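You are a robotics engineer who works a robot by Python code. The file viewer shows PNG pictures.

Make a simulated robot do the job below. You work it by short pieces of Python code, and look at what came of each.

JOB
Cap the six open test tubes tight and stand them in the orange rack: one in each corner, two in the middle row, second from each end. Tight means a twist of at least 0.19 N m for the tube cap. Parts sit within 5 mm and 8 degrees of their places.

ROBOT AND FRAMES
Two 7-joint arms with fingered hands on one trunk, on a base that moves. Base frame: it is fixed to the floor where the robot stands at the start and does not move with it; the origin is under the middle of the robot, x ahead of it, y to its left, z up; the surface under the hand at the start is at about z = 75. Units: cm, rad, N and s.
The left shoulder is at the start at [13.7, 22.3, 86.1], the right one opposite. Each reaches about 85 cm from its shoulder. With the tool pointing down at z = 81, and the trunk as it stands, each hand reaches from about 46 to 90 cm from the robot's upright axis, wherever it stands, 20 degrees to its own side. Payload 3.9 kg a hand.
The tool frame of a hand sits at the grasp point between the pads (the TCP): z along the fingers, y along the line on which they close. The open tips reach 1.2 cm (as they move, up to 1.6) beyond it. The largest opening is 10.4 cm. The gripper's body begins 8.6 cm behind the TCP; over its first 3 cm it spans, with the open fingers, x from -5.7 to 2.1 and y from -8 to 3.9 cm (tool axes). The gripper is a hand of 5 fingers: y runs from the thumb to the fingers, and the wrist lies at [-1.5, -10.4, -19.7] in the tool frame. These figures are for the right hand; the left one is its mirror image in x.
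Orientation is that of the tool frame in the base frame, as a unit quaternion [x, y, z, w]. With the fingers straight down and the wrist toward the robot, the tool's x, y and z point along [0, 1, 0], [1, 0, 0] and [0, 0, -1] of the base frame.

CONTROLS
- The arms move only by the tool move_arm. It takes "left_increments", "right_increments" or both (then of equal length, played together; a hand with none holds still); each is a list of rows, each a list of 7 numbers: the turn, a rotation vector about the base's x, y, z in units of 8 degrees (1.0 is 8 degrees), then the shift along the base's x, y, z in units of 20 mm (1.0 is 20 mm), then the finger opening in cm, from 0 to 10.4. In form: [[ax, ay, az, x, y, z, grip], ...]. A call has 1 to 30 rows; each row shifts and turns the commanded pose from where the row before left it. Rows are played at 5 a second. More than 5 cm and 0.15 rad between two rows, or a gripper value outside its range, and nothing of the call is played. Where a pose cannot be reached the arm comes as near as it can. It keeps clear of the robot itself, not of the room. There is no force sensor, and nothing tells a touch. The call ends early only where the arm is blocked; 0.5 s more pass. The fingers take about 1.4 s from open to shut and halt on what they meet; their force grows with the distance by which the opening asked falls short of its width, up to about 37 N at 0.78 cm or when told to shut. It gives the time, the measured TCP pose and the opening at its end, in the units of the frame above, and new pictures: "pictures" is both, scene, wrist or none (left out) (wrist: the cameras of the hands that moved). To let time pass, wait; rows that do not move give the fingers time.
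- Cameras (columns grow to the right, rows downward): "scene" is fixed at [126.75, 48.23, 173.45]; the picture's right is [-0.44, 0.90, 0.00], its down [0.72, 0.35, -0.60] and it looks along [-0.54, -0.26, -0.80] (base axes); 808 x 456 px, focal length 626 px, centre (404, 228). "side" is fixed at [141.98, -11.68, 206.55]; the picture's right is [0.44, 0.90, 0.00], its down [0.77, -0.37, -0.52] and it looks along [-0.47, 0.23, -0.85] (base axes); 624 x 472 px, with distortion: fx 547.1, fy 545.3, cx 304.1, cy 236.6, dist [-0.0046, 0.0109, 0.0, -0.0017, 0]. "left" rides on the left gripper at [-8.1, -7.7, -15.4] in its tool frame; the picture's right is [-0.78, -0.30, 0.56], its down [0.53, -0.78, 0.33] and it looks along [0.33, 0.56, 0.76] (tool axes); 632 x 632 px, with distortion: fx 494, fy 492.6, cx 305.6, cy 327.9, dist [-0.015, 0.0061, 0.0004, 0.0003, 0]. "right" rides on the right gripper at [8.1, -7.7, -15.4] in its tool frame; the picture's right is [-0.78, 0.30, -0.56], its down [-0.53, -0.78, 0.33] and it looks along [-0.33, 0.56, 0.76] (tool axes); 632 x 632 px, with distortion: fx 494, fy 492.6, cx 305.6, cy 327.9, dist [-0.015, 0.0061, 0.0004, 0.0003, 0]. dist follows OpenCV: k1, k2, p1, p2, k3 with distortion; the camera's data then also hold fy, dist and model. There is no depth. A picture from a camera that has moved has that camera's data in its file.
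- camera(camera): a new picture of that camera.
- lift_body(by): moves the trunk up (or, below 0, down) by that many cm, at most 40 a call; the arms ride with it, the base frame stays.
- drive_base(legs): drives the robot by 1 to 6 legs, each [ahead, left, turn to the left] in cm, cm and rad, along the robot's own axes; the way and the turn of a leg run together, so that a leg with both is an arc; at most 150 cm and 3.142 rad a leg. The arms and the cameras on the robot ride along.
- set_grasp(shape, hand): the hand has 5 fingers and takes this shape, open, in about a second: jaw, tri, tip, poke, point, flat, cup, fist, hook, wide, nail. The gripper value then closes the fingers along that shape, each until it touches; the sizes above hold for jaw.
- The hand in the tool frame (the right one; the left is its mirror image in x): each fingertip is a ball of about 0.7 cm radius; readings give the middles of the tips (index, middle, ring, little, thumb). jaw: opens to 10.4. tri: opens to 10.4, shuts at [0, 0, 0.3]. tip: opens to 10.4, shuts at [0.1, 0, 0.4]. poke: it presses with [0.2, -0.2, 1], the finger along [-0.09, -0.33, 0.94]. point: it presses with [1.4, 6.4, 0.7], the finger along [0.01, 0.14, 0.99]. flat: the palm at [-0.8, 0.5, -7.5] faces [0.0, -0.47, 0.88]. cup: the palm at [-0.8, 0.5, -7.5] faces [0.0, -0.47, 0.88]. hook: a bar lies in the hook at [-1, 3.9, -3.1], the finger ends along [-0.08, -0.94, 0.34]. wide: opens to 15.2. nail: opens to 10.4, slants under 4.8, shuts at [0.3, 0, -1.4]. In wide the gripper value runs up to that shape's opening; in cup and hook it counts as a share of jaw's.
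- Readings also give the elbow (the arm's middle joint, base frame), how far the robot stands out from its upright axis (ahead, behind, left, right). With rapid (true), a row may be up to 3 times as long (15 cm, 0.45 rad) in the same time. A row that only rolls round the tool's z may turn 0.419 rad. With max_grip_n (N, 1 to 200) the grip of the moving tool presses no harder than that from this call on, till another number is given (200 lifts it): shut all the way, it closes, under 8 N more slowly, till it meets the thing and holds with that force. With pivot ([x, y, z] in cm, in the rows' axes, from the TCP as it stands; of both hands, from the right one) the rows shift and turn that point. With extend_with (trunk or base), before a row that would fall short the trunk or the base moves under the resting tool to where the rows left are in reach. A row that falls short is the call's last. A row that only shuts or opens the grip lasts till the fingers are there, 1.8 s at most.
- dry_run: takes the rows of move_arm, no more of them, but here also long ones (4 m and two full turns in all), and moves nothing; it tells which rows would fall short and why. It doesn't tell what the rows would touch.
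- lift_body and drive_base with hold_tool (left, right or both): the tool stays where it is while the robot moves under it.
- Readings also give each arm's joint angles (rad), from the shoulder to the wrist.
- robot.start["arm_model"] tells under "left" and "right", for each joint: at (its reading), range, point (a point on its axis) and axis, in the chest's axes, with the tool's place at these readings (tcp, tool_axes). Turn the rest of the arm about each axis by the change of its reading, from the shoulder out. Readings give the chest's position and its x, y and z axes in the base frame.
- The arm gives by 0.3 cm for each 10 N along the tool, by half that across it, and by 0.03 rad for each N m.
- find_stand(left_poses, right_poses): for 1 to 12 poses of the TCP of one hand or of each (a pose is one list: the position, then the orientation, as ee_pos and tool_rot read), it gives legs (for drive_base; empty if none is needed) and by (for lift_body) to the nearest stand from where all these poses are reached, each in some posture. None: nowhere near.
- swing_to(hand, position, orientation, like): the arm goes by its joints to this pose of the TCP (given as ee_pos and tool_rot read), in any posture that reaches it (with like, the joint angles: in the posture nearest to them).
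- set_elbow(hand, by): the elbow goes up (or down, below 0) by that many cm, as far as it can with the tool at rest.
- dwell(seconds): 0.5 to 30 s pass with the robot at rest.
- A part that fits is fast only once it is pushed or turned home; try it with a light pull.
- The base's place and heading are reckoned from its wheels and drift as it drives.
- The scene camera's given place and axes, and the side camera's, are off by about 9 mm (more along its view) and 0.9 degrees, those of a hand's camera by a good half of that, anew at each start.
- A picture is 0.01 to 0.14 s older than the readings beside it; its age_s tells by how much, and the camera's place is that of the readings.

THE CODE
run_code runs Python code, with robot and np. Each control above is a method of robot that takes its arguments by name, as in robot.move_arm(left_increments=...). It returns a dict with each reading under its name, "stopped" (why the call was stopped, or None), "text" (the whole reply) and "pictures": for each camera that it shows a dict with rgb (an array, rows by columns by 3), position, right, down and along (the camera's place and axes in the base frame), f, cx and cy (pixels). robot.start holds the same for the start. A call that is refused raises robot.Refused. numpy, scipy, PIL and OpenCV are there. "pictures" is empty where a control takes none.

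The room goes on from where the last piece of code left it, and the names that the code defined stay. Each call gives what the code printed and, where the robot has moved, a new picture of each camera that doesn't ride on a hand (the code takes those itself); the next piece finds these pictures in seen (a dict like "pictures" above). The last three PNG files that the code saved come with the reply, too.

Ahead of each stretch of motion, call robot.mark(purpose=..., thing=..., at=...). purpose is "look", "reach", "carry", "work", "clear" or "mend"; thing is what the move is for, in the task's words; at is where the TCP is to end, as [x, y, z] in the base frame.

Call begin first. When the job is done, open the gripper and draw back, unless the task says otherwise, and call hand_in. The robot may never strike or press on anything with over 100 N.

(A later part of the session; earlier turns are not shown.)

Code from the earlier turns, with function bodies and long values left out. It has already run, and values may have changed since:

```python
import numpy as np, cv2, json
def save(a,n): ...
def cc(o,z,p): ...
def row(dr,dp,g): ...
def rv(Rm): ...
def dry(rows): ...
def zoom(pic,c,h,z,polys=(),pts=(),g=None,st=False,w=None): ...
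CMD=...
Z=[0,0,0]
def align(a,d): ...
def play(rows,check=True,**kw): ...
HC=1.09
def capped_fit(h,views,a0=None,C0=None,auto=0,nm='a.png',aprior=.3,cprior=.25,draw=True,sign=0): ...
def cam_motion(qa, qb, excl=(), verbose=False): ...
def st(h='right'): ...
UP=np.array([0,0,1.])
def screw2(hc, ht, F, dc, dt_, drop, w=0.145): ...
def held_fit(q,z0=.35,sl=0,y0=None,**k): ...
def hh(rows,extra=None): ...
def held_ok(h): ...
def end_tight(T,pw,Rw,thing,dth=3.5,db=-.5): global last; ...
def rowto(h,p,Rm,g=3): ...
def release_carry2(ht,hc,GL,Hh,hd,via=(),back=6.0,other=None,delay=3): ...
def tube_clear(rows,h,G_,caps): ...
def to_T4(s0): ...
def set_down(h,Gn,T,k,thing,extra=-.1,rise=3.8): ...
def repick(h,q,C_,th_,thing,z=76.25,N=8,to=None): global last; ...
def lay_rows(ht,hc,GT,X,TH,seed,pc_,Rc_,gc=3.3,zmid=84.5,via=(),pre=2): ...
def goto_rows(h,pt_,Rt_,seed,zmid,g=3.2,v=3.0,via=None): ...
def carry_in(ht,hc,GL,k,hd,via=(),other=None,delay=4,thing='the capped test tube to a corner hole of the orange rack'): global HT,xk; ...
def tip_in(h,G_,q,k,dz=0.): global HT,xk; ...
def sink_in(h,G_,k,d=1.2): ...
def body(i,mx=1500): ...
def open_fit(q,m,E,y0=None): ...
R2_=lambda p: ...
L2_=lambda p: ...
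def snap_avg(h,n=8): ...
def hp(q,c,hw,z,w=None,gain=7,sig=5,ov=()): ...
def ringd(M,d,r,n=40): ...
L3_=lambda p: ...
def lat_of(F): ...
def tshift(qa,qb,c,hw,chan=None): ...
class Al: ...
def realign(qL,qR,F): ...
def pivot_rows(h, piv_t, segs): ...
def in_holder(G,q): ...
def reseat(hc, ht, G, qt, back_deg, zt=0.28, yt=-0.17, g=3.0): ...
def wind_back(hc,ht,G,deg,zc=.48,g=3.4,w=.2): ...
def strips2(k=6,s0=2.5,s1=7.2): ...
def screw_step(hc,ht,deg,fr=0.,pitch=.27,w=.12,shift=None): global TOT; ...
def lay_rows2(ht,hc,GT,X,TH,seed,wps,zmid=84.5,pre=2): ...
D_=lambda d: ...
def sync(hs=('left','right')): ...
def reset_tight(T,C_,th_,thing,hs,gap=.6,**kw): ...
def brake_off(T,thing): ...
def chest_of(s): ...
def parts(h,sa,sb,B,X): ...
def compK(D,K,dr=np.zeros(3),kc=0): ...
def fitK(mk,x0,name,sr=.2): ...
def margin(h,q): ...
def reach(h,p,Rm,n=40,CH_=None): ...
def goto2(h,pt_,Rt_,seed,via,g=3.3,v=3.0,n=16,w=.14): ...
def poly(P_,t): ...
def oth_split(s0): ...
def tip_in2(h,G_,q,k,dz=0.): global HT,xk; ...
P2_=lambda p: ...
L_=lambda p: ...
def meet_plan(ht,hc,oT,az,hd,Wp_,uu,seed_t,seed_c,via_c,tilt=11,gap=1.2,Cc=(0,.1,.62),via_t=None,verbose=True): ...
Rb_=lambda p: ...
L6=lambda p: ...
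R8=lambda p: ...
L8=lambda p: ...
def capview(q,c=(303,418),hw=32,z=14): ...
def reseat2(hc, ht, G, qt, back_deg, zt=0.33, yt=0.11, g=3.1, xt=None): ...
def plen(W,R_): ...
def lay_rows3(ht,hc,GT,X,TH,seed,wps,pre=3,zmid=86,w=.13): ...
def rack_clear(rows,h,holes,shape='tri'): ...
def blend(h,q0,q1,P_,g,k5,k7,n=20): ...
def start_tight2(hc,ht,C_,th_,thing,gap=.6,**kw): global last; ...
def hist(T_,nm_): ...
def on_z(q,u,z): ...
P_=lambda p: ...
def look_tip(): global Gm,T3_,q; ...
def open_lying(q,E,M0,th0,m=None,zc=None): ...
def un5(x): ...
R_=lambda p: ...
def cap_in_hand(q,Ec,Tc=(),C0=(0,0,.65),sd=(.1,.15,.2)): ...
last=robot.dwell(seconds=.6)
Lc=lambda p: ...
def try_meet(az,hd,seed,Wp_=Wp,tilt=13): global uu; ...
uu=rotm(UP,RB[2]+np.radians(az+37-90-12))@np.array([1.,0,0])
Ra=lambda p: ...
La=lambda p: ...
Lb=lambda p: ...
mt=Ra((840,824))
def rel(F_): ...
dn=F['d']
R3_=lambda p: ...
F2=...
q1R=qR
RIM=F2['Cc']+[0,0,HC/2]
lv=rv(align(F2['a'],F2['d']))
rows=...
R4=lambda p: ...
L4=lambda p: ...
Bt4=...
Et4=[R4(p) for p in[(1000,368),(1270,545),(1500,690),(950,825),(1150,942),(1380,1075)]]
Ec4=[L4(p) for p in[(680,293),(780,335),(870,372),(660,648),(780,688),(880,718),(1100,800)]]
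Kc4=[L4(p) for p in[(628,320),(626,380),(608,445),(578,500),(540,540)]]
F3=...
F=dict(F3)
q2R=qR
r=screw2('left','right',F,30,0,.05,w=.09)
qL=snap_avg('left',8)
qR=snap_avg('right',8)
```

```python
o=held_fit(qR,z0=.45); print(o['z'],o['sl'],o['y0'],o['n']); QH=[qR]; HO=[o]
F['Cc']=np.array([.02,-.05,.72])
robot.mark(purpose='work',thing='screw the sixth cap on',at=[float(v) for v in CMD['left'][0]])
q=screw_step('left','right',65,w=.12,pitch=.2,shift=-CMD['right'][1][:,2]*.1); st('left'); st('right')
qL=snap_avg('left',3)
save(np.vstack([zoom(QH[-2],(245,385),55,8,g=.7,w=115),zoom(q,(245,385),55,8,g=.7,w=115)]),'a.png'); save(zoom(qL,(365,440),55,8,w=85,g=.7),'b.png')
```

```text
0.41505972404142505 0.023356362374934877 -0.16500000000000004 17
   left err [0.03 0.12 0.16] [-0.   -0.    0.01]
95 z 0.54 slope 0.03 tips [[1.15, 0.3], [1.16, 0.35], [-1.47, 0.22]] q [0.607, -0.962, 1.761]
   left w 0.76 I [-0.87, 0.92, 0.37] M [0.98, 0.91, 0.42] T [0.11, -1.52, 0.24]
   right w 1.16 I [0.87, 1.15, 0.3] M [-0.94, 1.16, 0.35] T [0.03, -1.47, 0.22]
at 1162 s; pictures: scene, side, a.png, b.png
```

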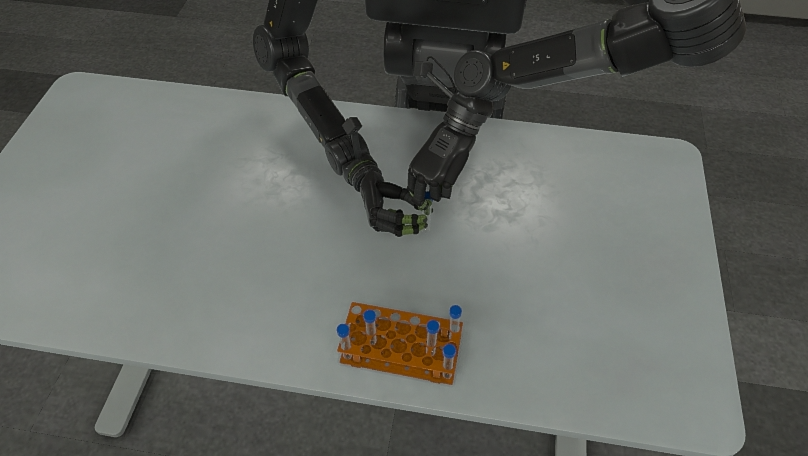

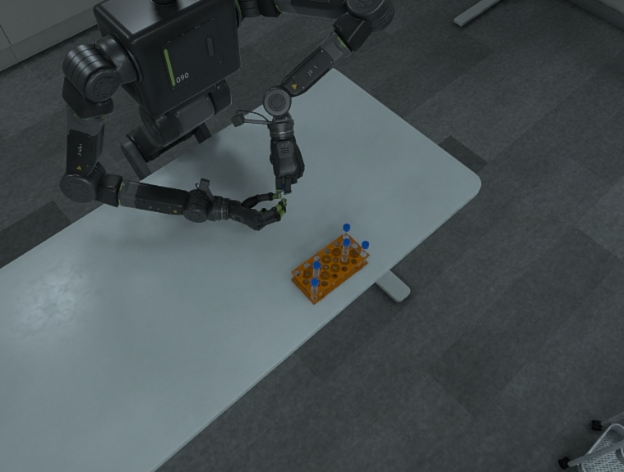

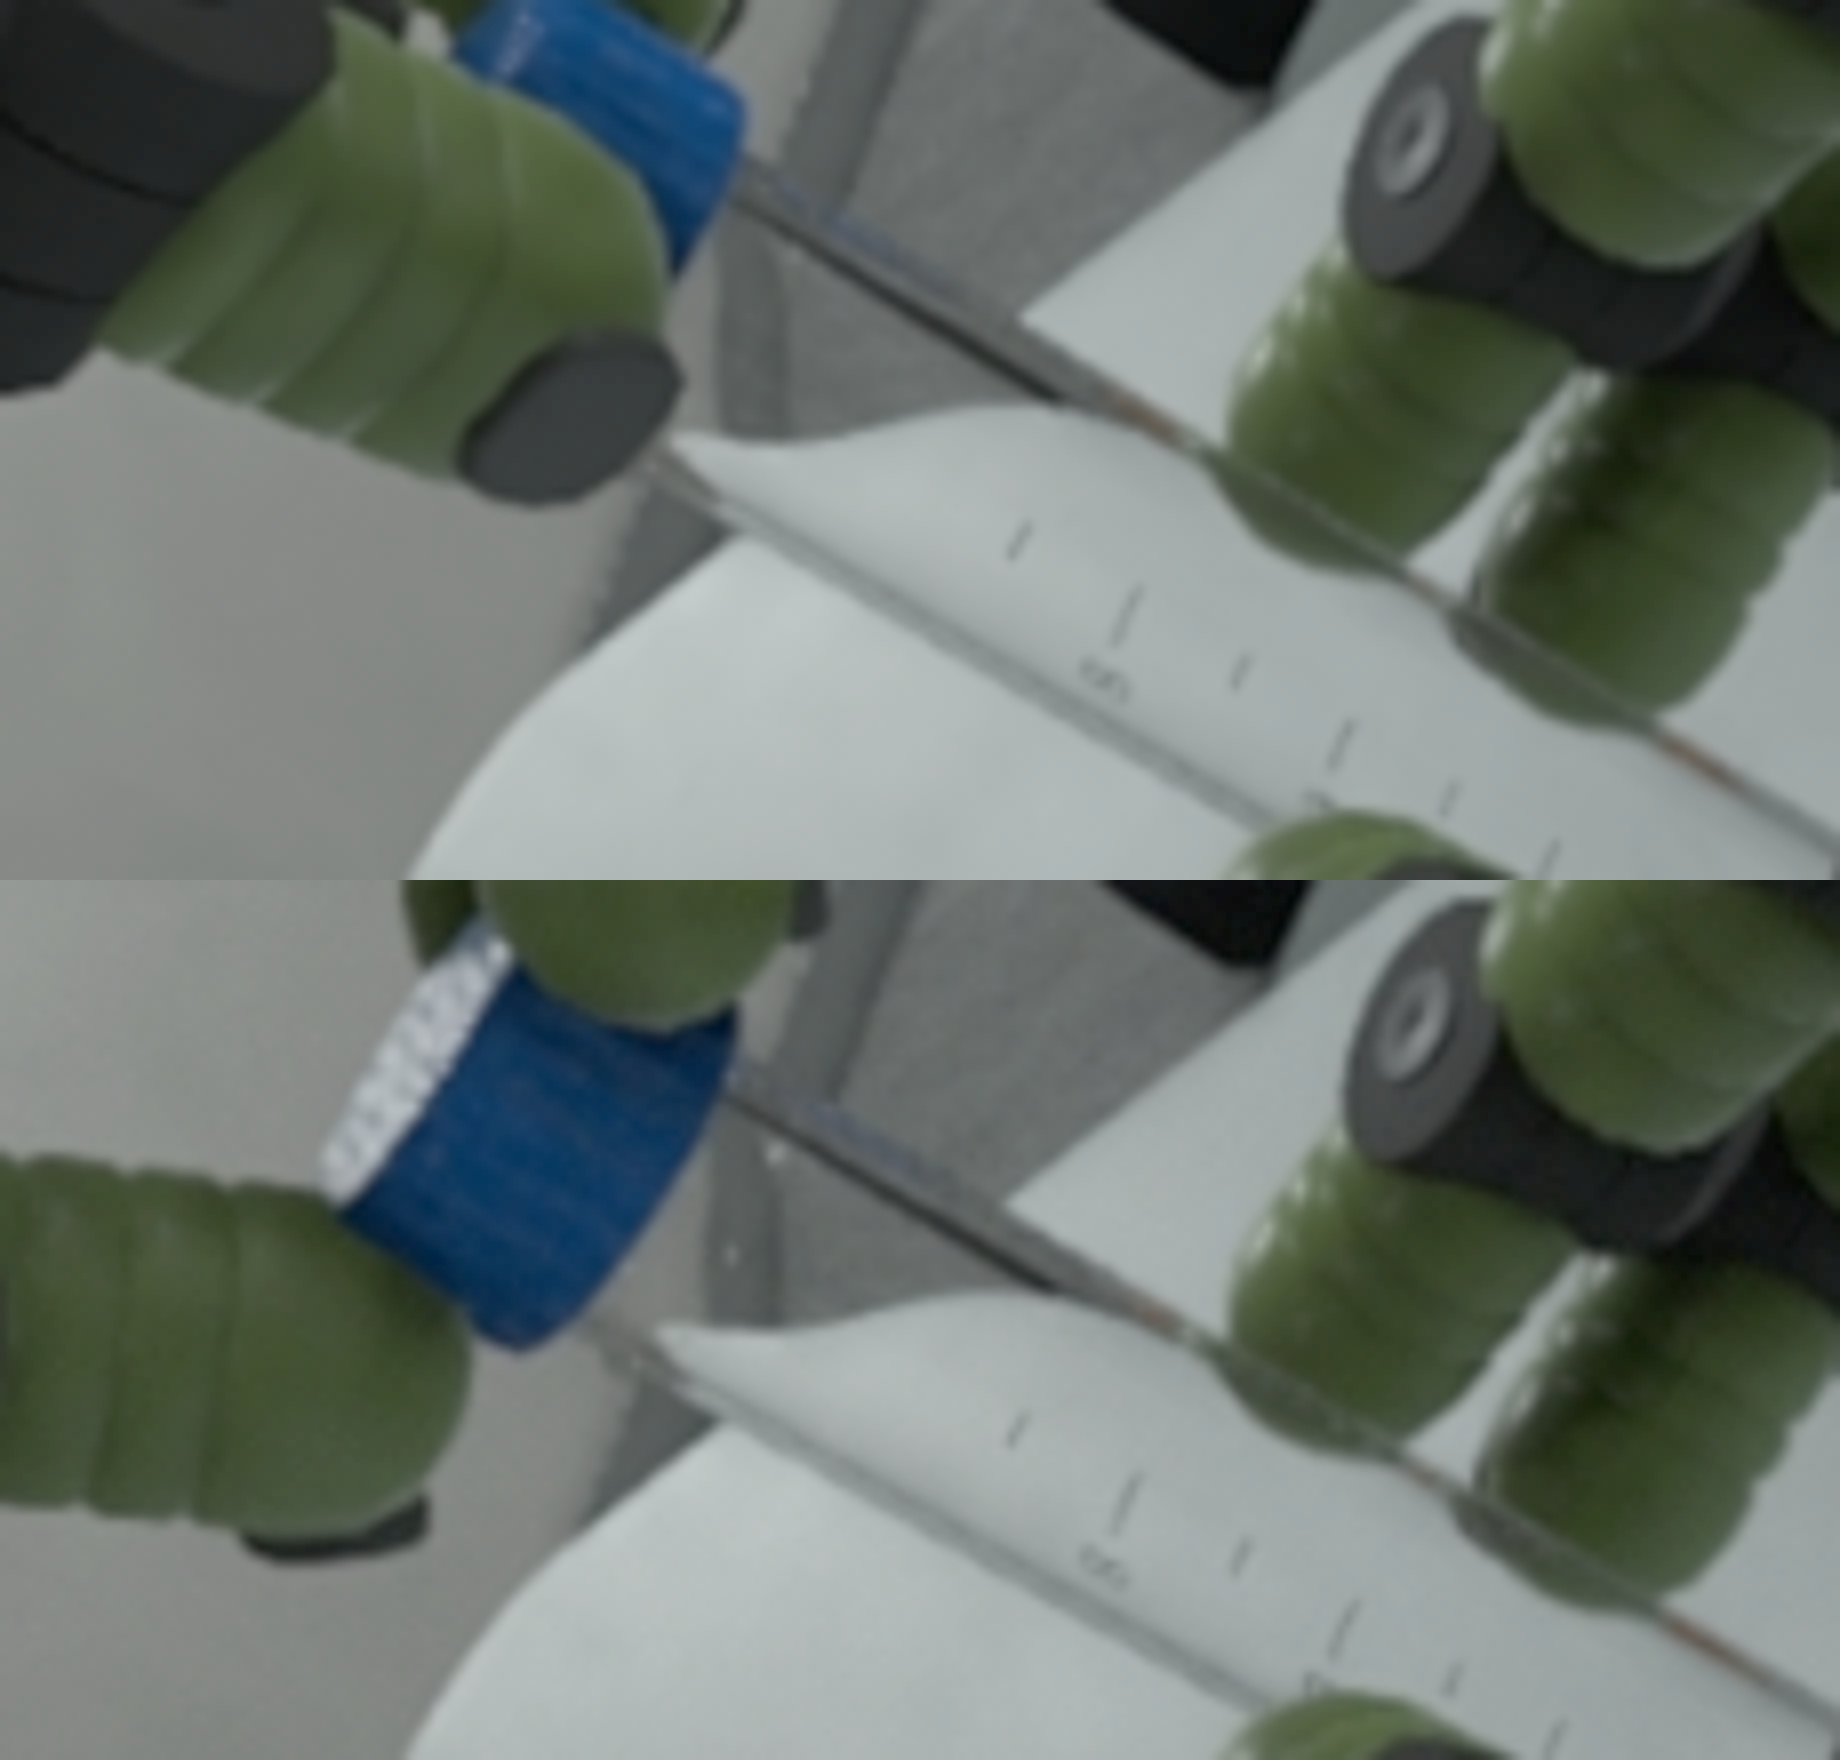

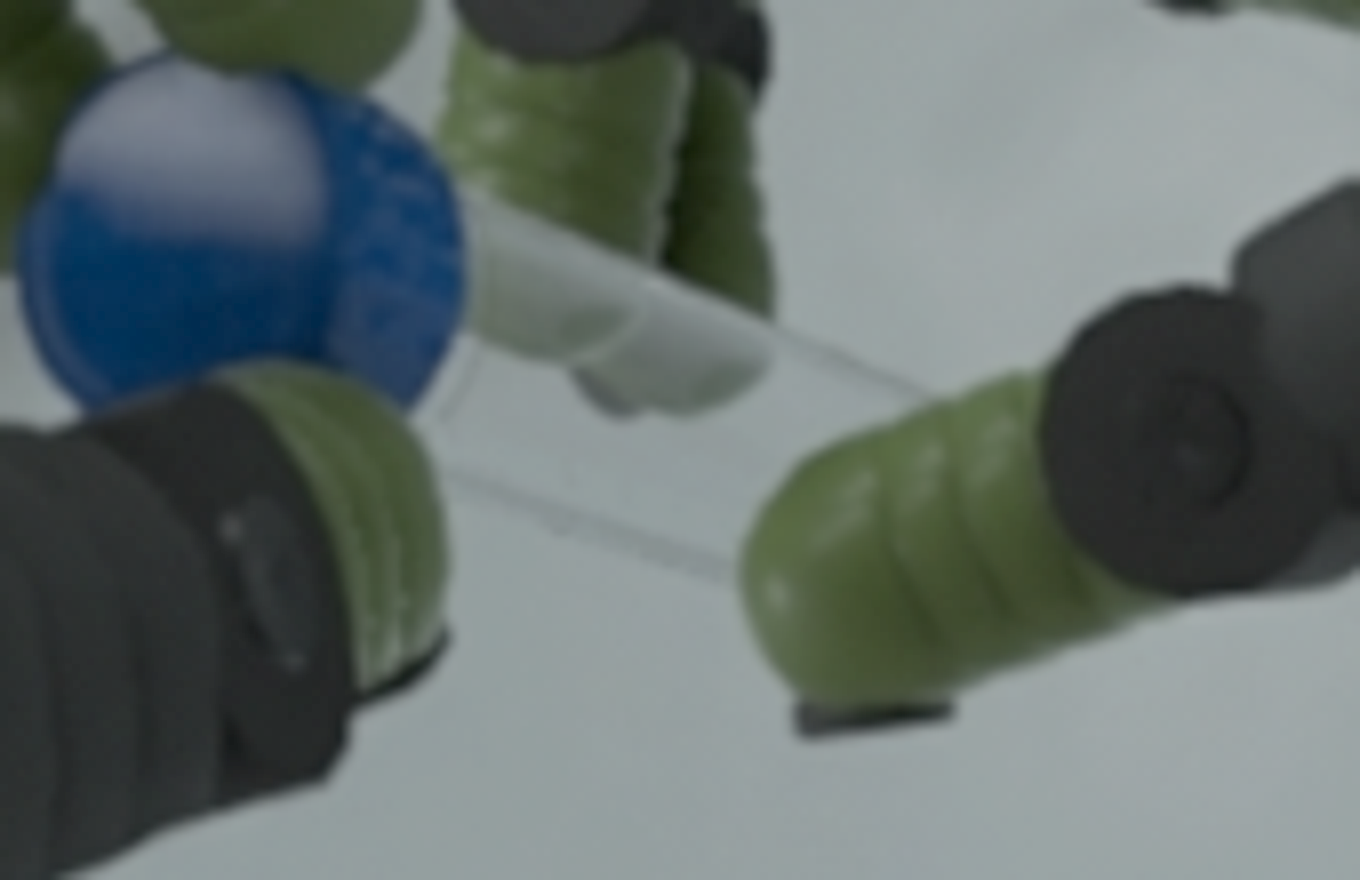

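```python
qL=snap_avg('left',8); qR=snap_avg('right',8)
save(np.vstack([zoom(q_,(212,370),30,16,g=.7,w=55,st=True) for q_ in(q2R,qR)]),'a.png'); save(hp(qL,(365,440),55,10,w=85,gain=4),'b.png')
```

```text
at 1162 s; pictures: a.png, b.png
```

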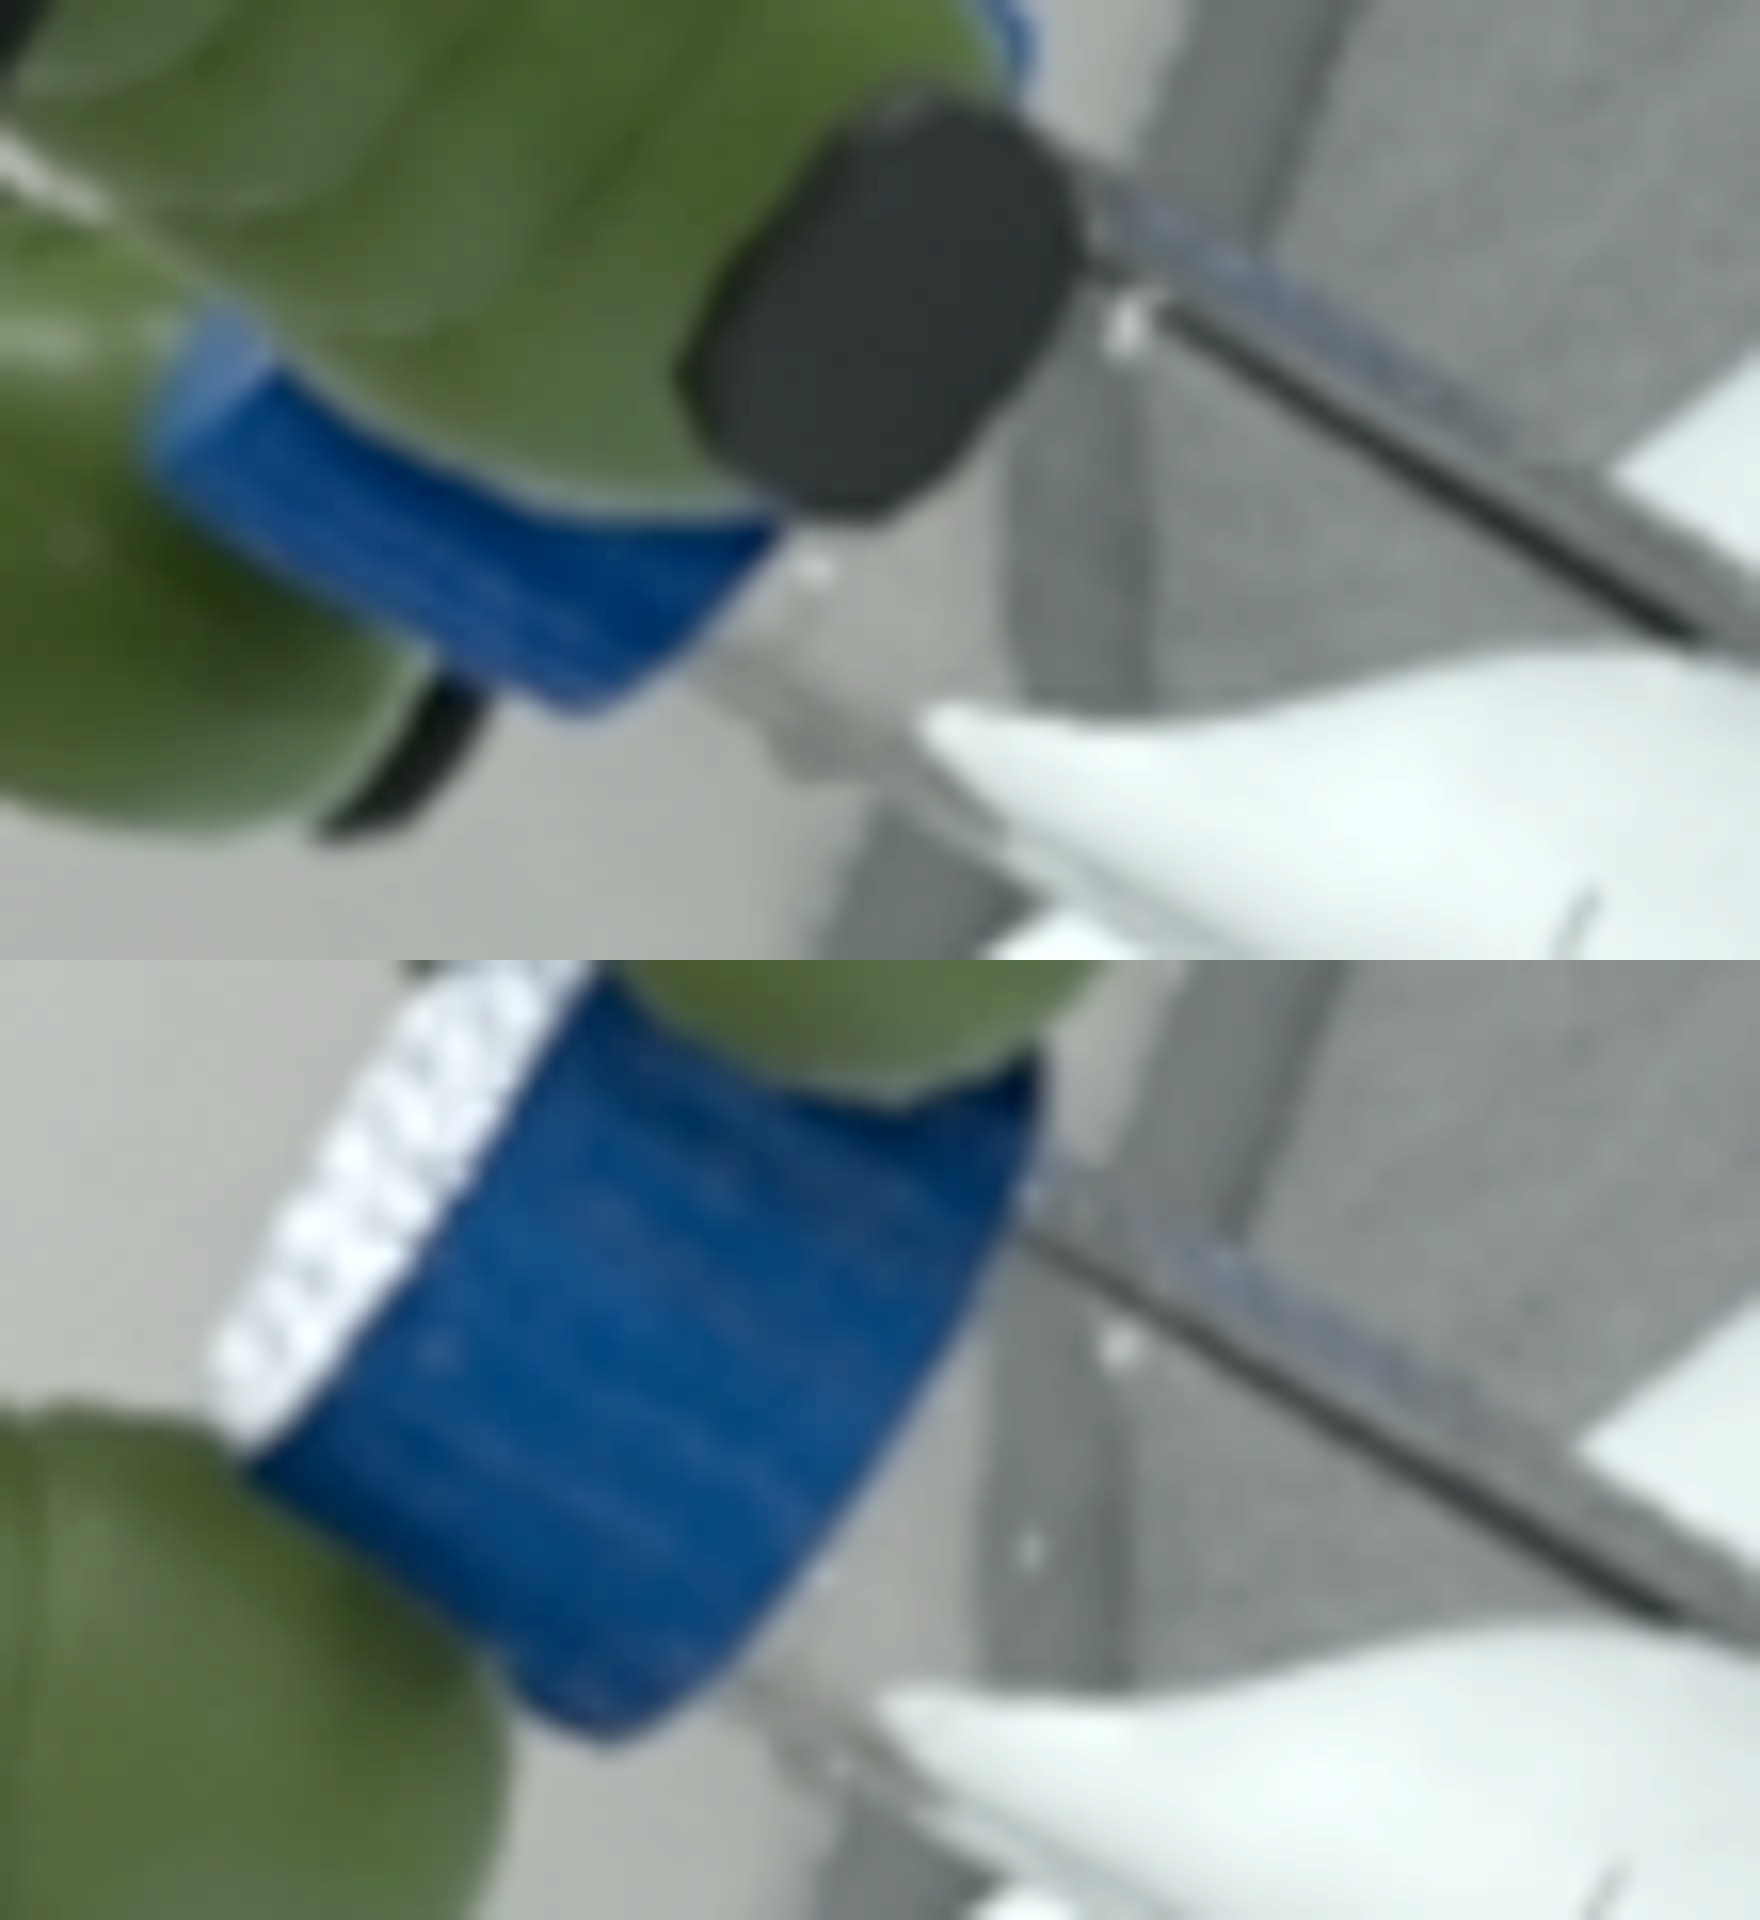

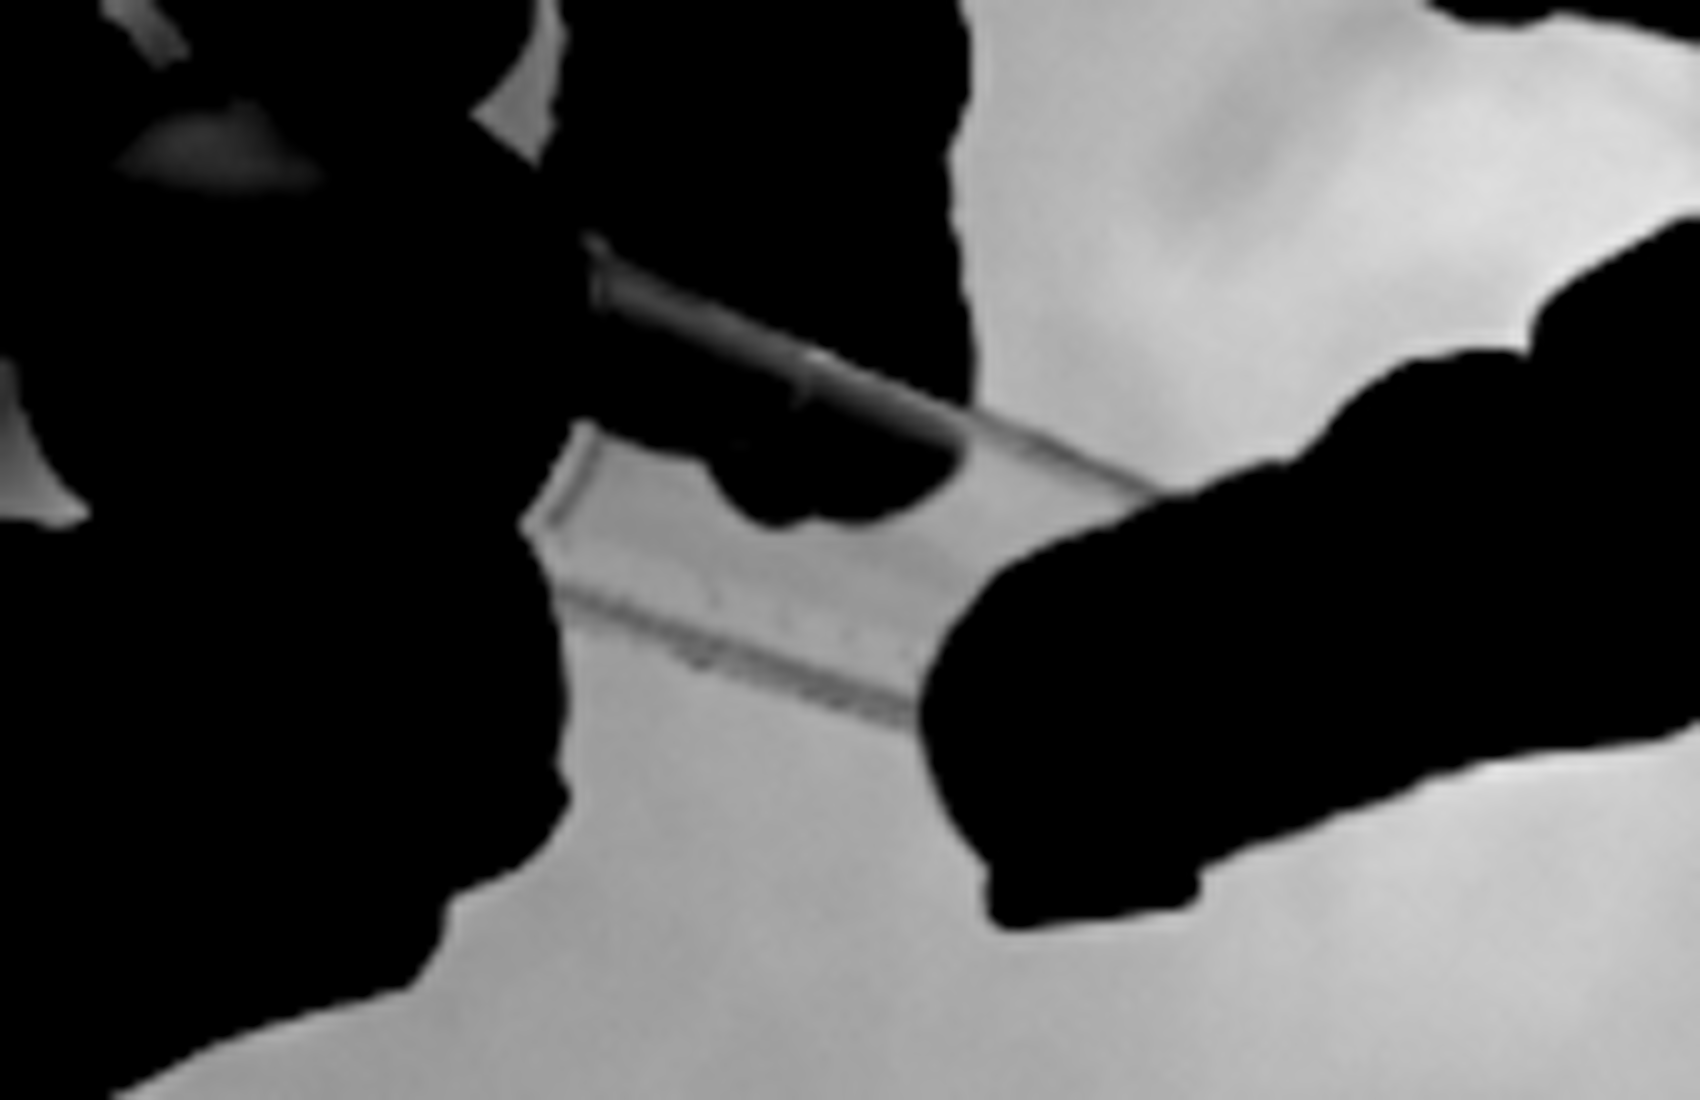

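```python
G=capped_fit('left',[(qL,None),(qR,None)],a0=[0,0,1],C0=F['Cc'],cprior=.1,aprior=.04,auto=2); m,c,a=in_holder(G,qR)
```

```text
cap in hand [ 0.08 -0.05  0.74] axis in hand [ 0.01 -0.    1.  ] sd [0.04 0.04 0.07 0.01 0.01] 
  C [63.7 22.  91.6] a [-0.01  0.02  1.  ] (1.3 deg off vertical) bottom [63.83 21.83 82.21] off [ 0.16  0.01  0.07 -0.29 -0.15] cost 16.8/106
tube at the pads [ 0.   -0.21  0.44] cap [ 5.07 -0.24  0.54] axis [ 1.   -0.01  0.02]
at 1162 s; pictures: a.png
```

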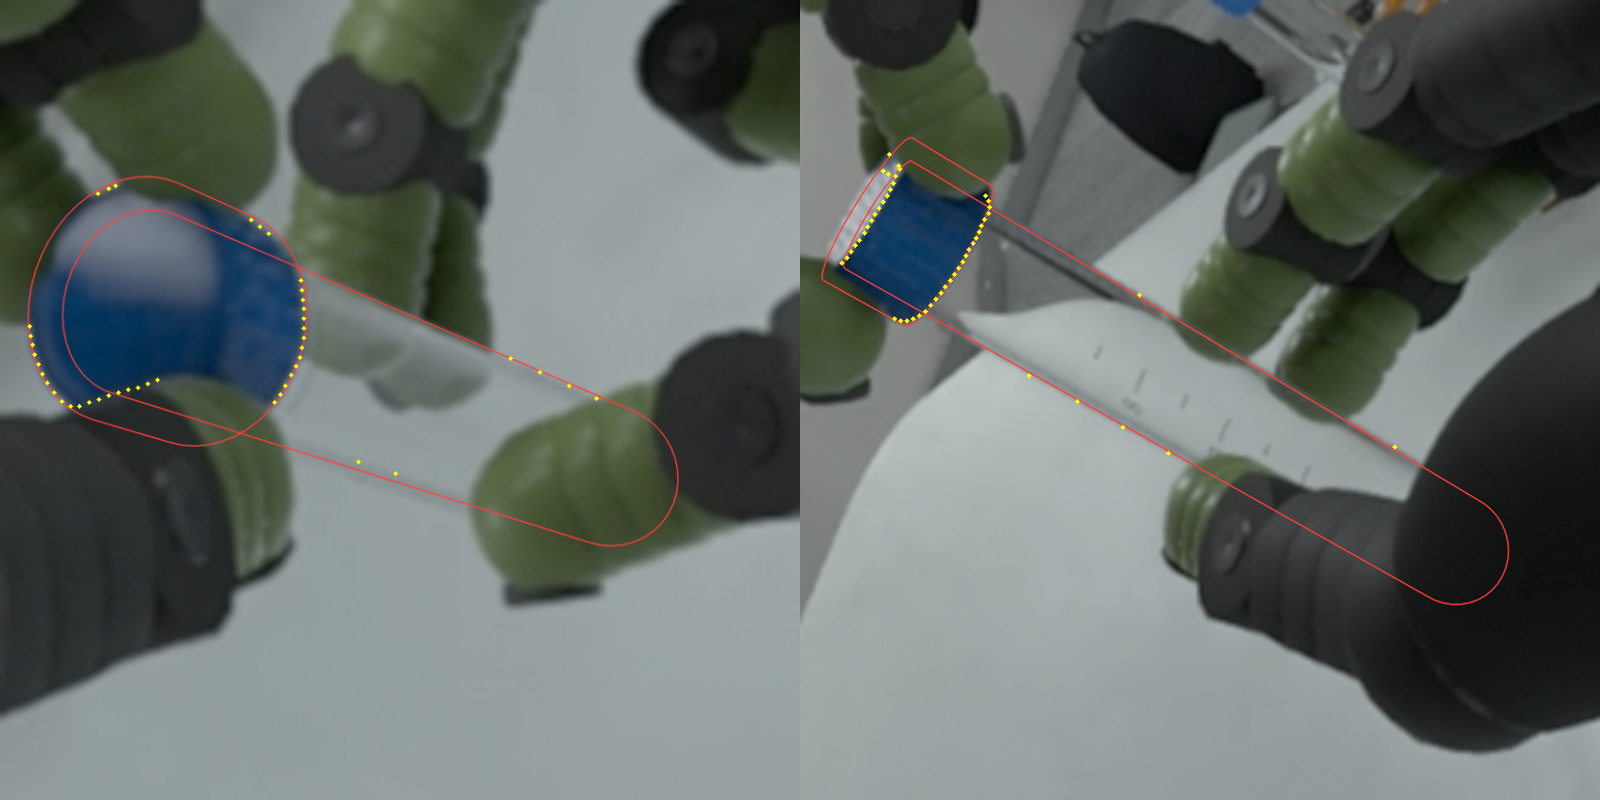

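```python
Rr=CMD['right'][1]; F['Cc']=np.array([.07,-.04,.73])
q=screw_step('left','right',105,w=.13,pitch=.15,shift=-Rr[:,2]*.12+Rr[:,1]*.06); st('left'); st('right')
qL=snap_avg('left',3); qR=snap_avg('right',3)
G=capped_fit('left',[(qL,None),(qR,None)],a0=[0,0,1],C0=F['Cc'],cprior=.1,aprior=.04,auto=2); m,c,a=in_holder(G,qR)
save(np.vstack([zoom(QH[-2],(245,385),55,8,g=.7,w=115),zoom(qR,(245,385),55,8,g=.7,w=115)]),'b.png')
for dc,dt_ in((135,0),(115,20),(100,35)): print(dc,dt_,dry(screw2('left','right',F,dc,dt_,.08,w=.14))[:160].replace('\n',' | '),hh(screw2('left','right',F,dc,dt_,.08,w=.14)).min())
```

```text
left err [-0.05  0.14  0.08] [-0. -0.  0.]
200 z 0.46 slope -0.04 tips [[1.15, 0.3], [1.16, 0.35], [-1.46, 0.13]] q [-0.401, 0.899, 1.395]
   left w 0.76 I [-0.87, 0.92, 0.37] M [0.98, 0.91, 0.42] T [0.08, -1.73, 0.25]
   right w 1.23 I [0.87, 1.15, 0.3] M [-0.94, 1.16, 0.35] T [0.03, -1.46, 0.13]
cap in hand [ 0.09 -0.09  0.73] axis in hand [0.02 0.02 1.  ] sd [0.03 0.04 0.07 0.   0.  ] 
  C [63.82 21.87 91.55] a [0.02 0.04 1.  ] (2.3 deg off vertical) bottom [63.65 21.54 82.16] off [ 0.04 -0.04 -0.06  0.06 -0.06] cost 16.7/80
tube at the pads [ 0.   -0.23  0.33] cap [ 5.   -0.09  0.52] axis [1.   0.03 0.04]
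135 0 every row is in reach 2.8
115 20 every row is in reach 2.8
100 35 every row is in reach 2.8
at 1166 s; pictures: scene, side, a.png, b.png
```

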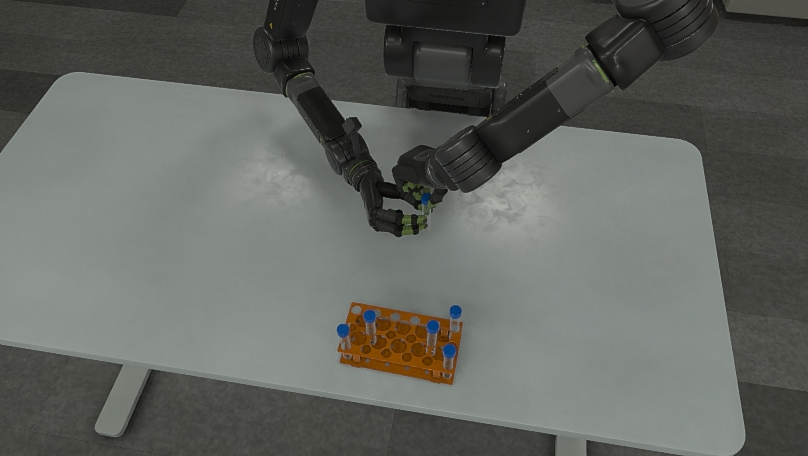

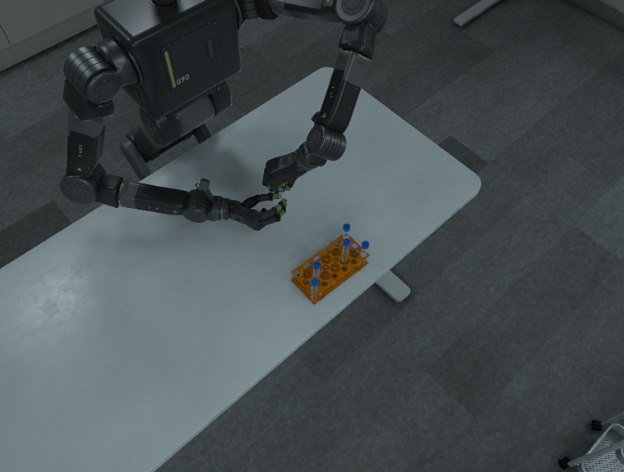

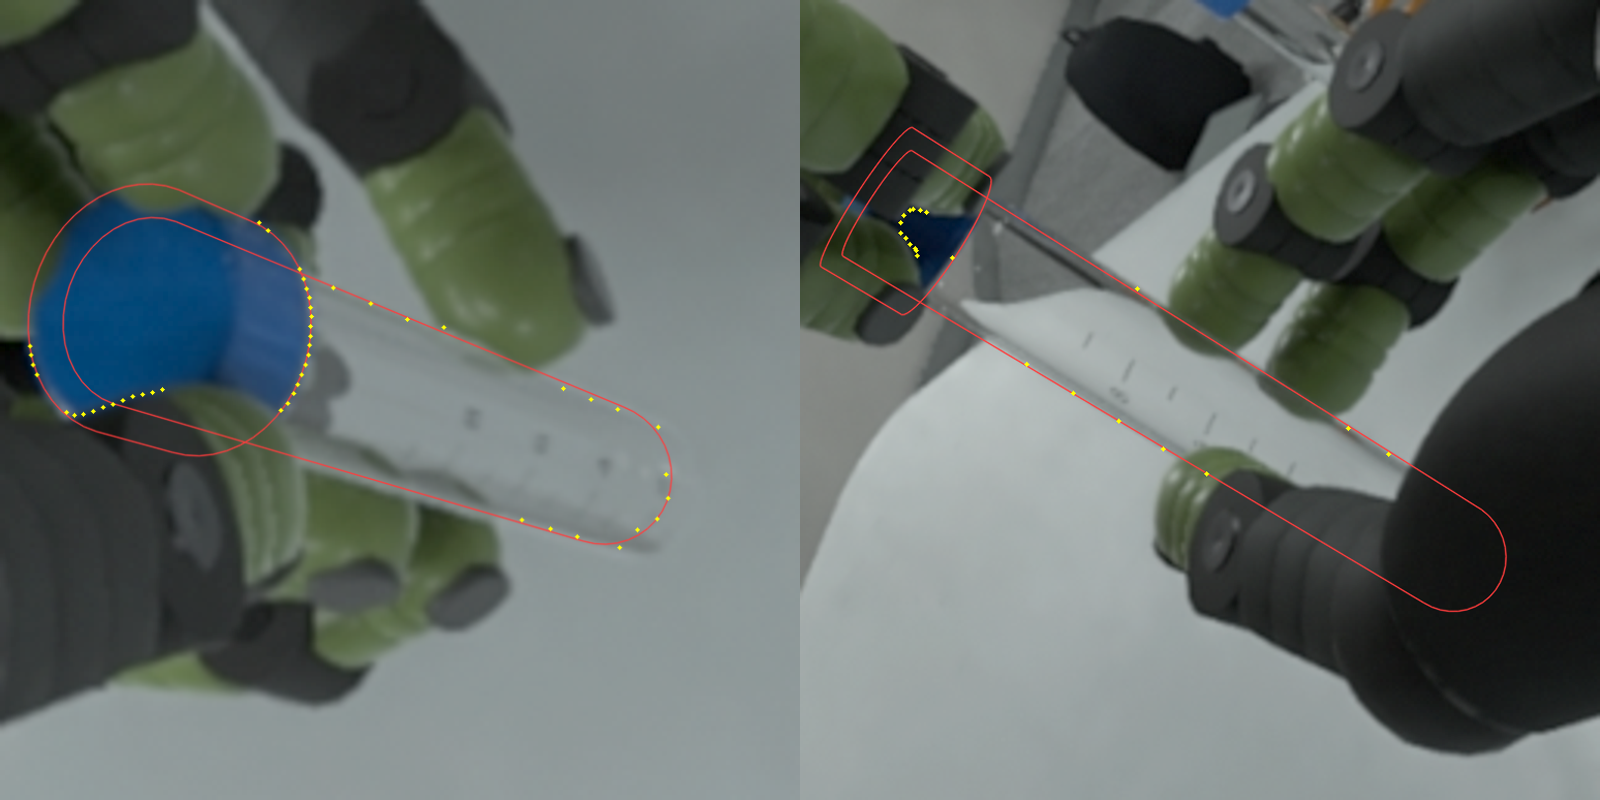

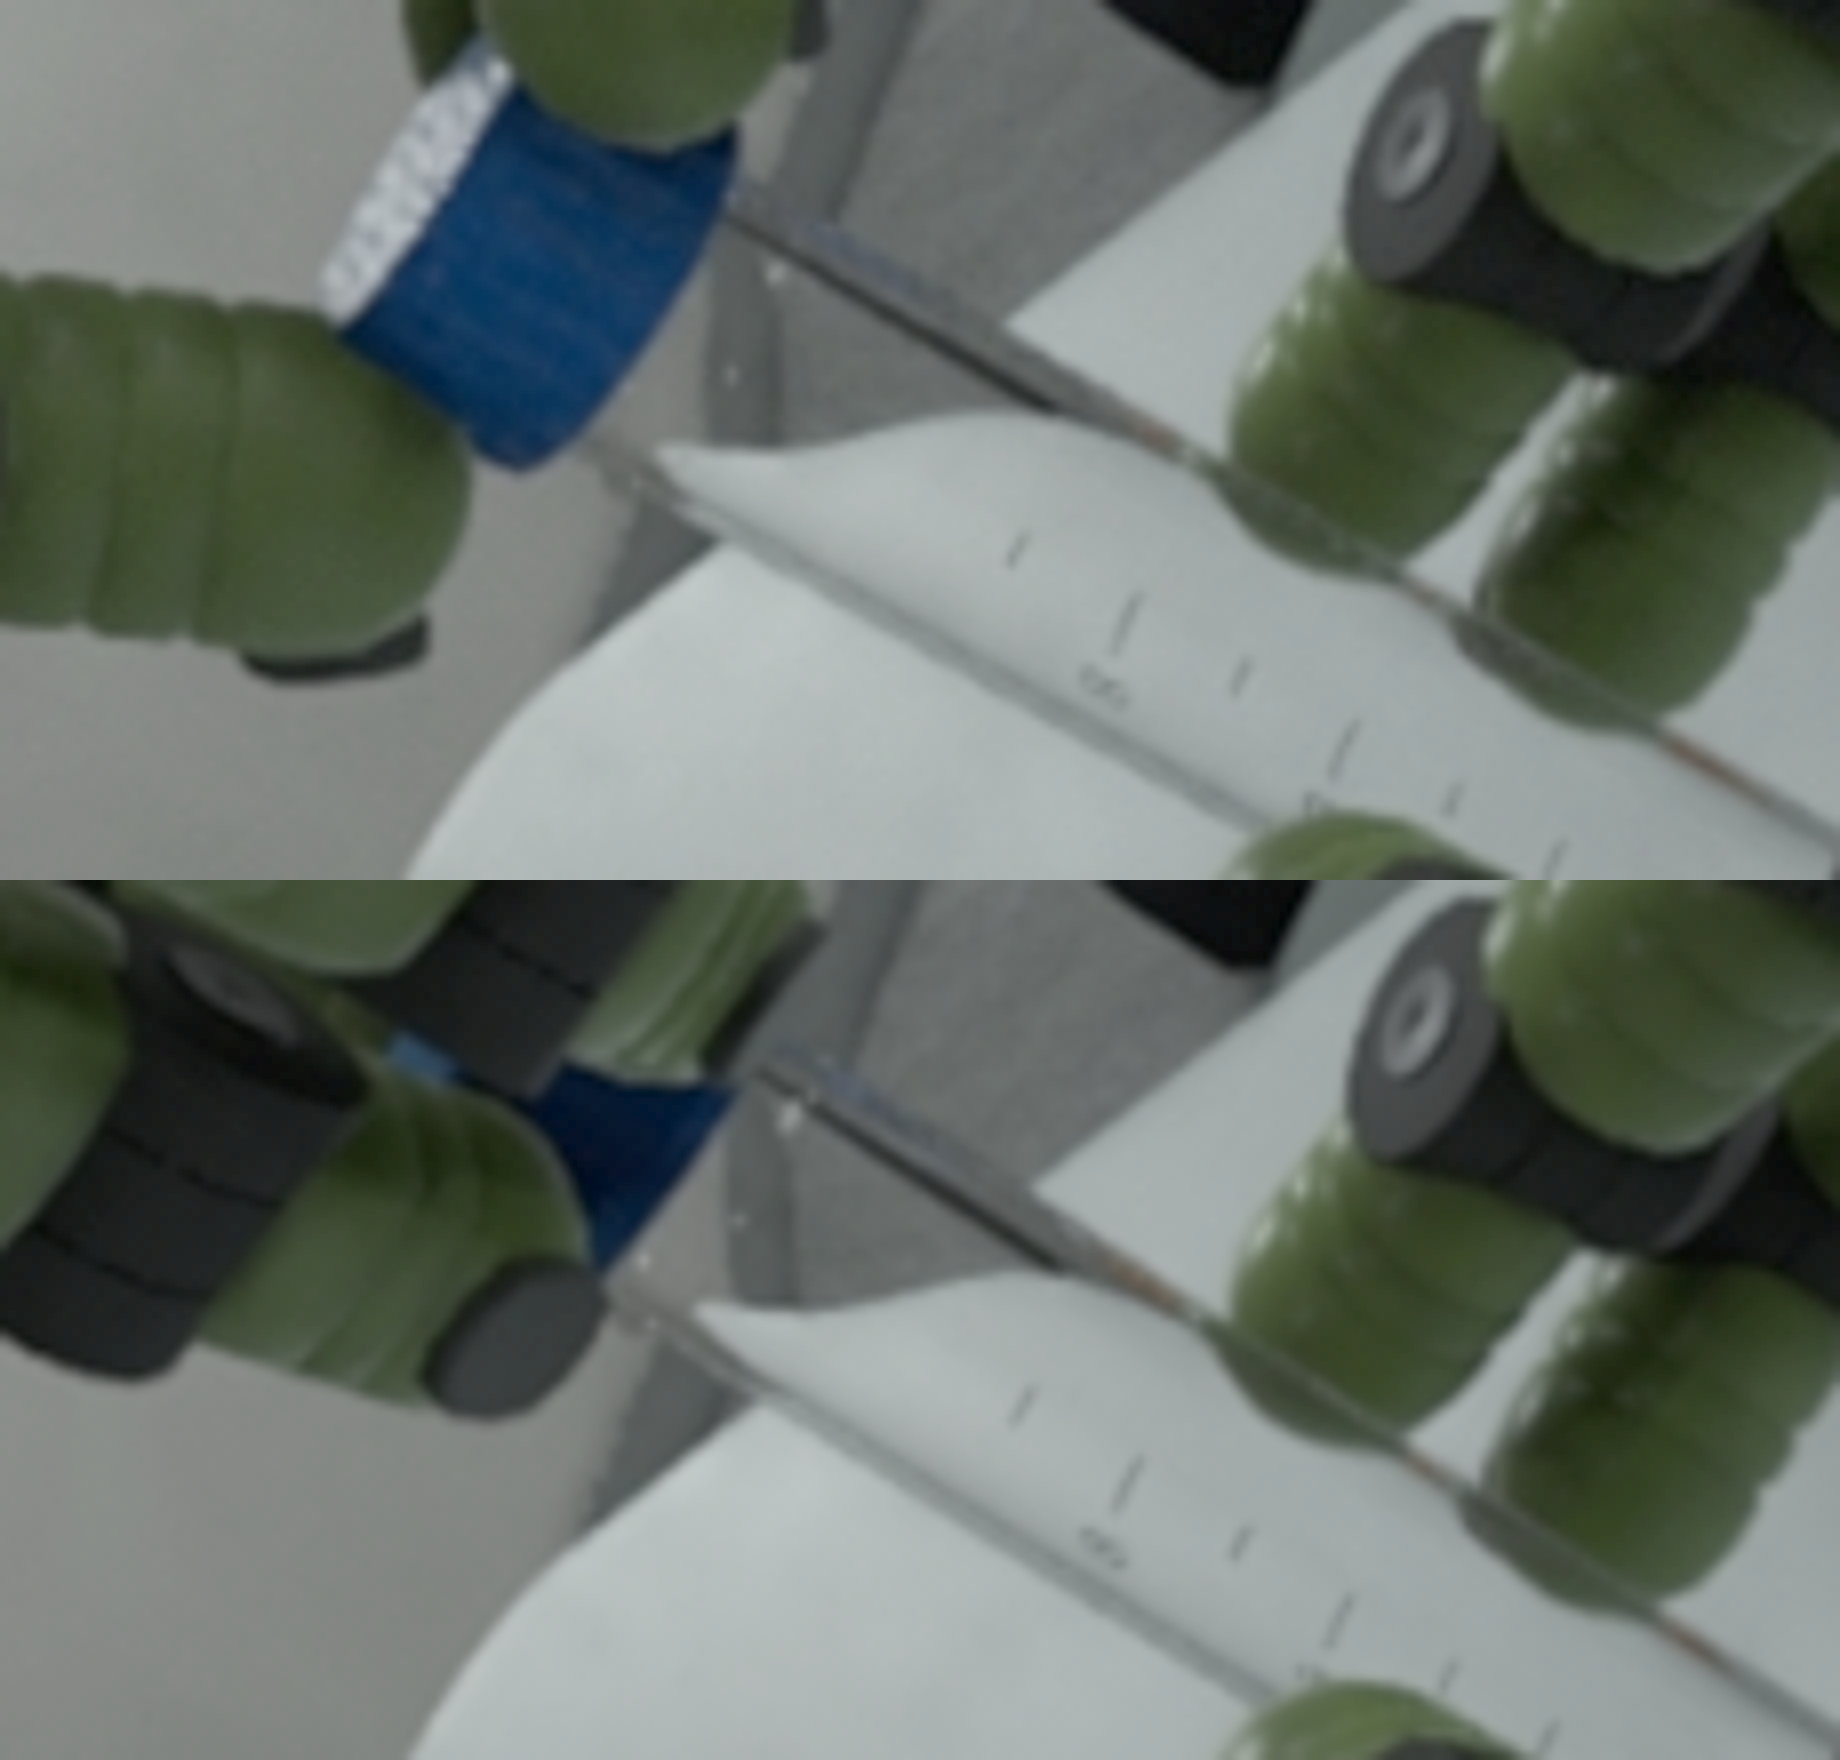

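```python
q=screw_step('left','right',115,w=.13,pitch=.25,shift=-Rr[:,2]*.05-Rr[:,1]*.05); st('left'); st('right')
qL=snap_avg('left',3); qR=snap_avg('right',3)
G=capped_fit('left',[(qL,None),(qR,None)],a0=[0,0,1],C0=F['Cc'],cprior=.1,aprior=.04,auto=2); m,c,a=in_holder(G,qR)
save(np.vstack([zoom(QH[-2],(245,385),55,8,g=.7,w=115),zoom(qR,(245,385),55,8,g=.7,w=115)]),'b.png')
for dc,dt_ in((45,0),(30,15),(20,25),(35,25)): print(dc,dt_,dry(screw2('left','right',F,dc,dt_,.03,w=.1))[:160].replace('\n',' | '),hh(screw2('left','right',F,dc,dt_,.03,w=.1)).min())
print(last['left_joint angles'],last['right_joint angles'])
```

```text
left err [-0.16  0.14 -0.07] [0.   0.01 0.01]
315 z 0.46 slope -0.01 tips [[1.15, 0.3], [1.16, 0.35], [-1.48, 0.33]] q [-1.3, 1.847, 0.297]
   left w 0.85 I [-0.81, 0.74, 0.29] M [0.91, 0.87, 0.45] T [0.22, -1.75, 0.29]
   right w 1.05 I [0.87, 1.15, 0.3] M [-0.94, 1.16, 0.35] T [-0.09, -1.48, 0.33]
cap in hand [ 0.07 -0.11  0.7 ] axis in hand [-0.02  0.    1.  ] sd [0.03 0.04 0.06 0.01 0.01] 
  C [63.63 21.79 91.4 ] a [-0.02 -0.04  1.  ] (2.7 deg off vertical) bottom [63.78 22.2  82.01] off [-0.06  0.06 -0.06 -0.26  0.32] cost 12.4/106
tube at the pads [ 0.   -0.13  0.59] cap [ 4.86 -0.2   0.39] axis [ 1.   -0.01 -0.04]
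45 0 every row is in reach 3.3
30 15 every row is in reach 3.2
20 25 every row is in reach 3.2
35 25 every row is in reach 3.0
[1.648, -0.031, -1.946, 1.499, -1.3, 1.847, 0.297] [-0.106, 0.433, -0.684, 1.812, 0.262, 0.138, 1.553]
at 1170 s; pictures: scene, side, a.png, b.png
```

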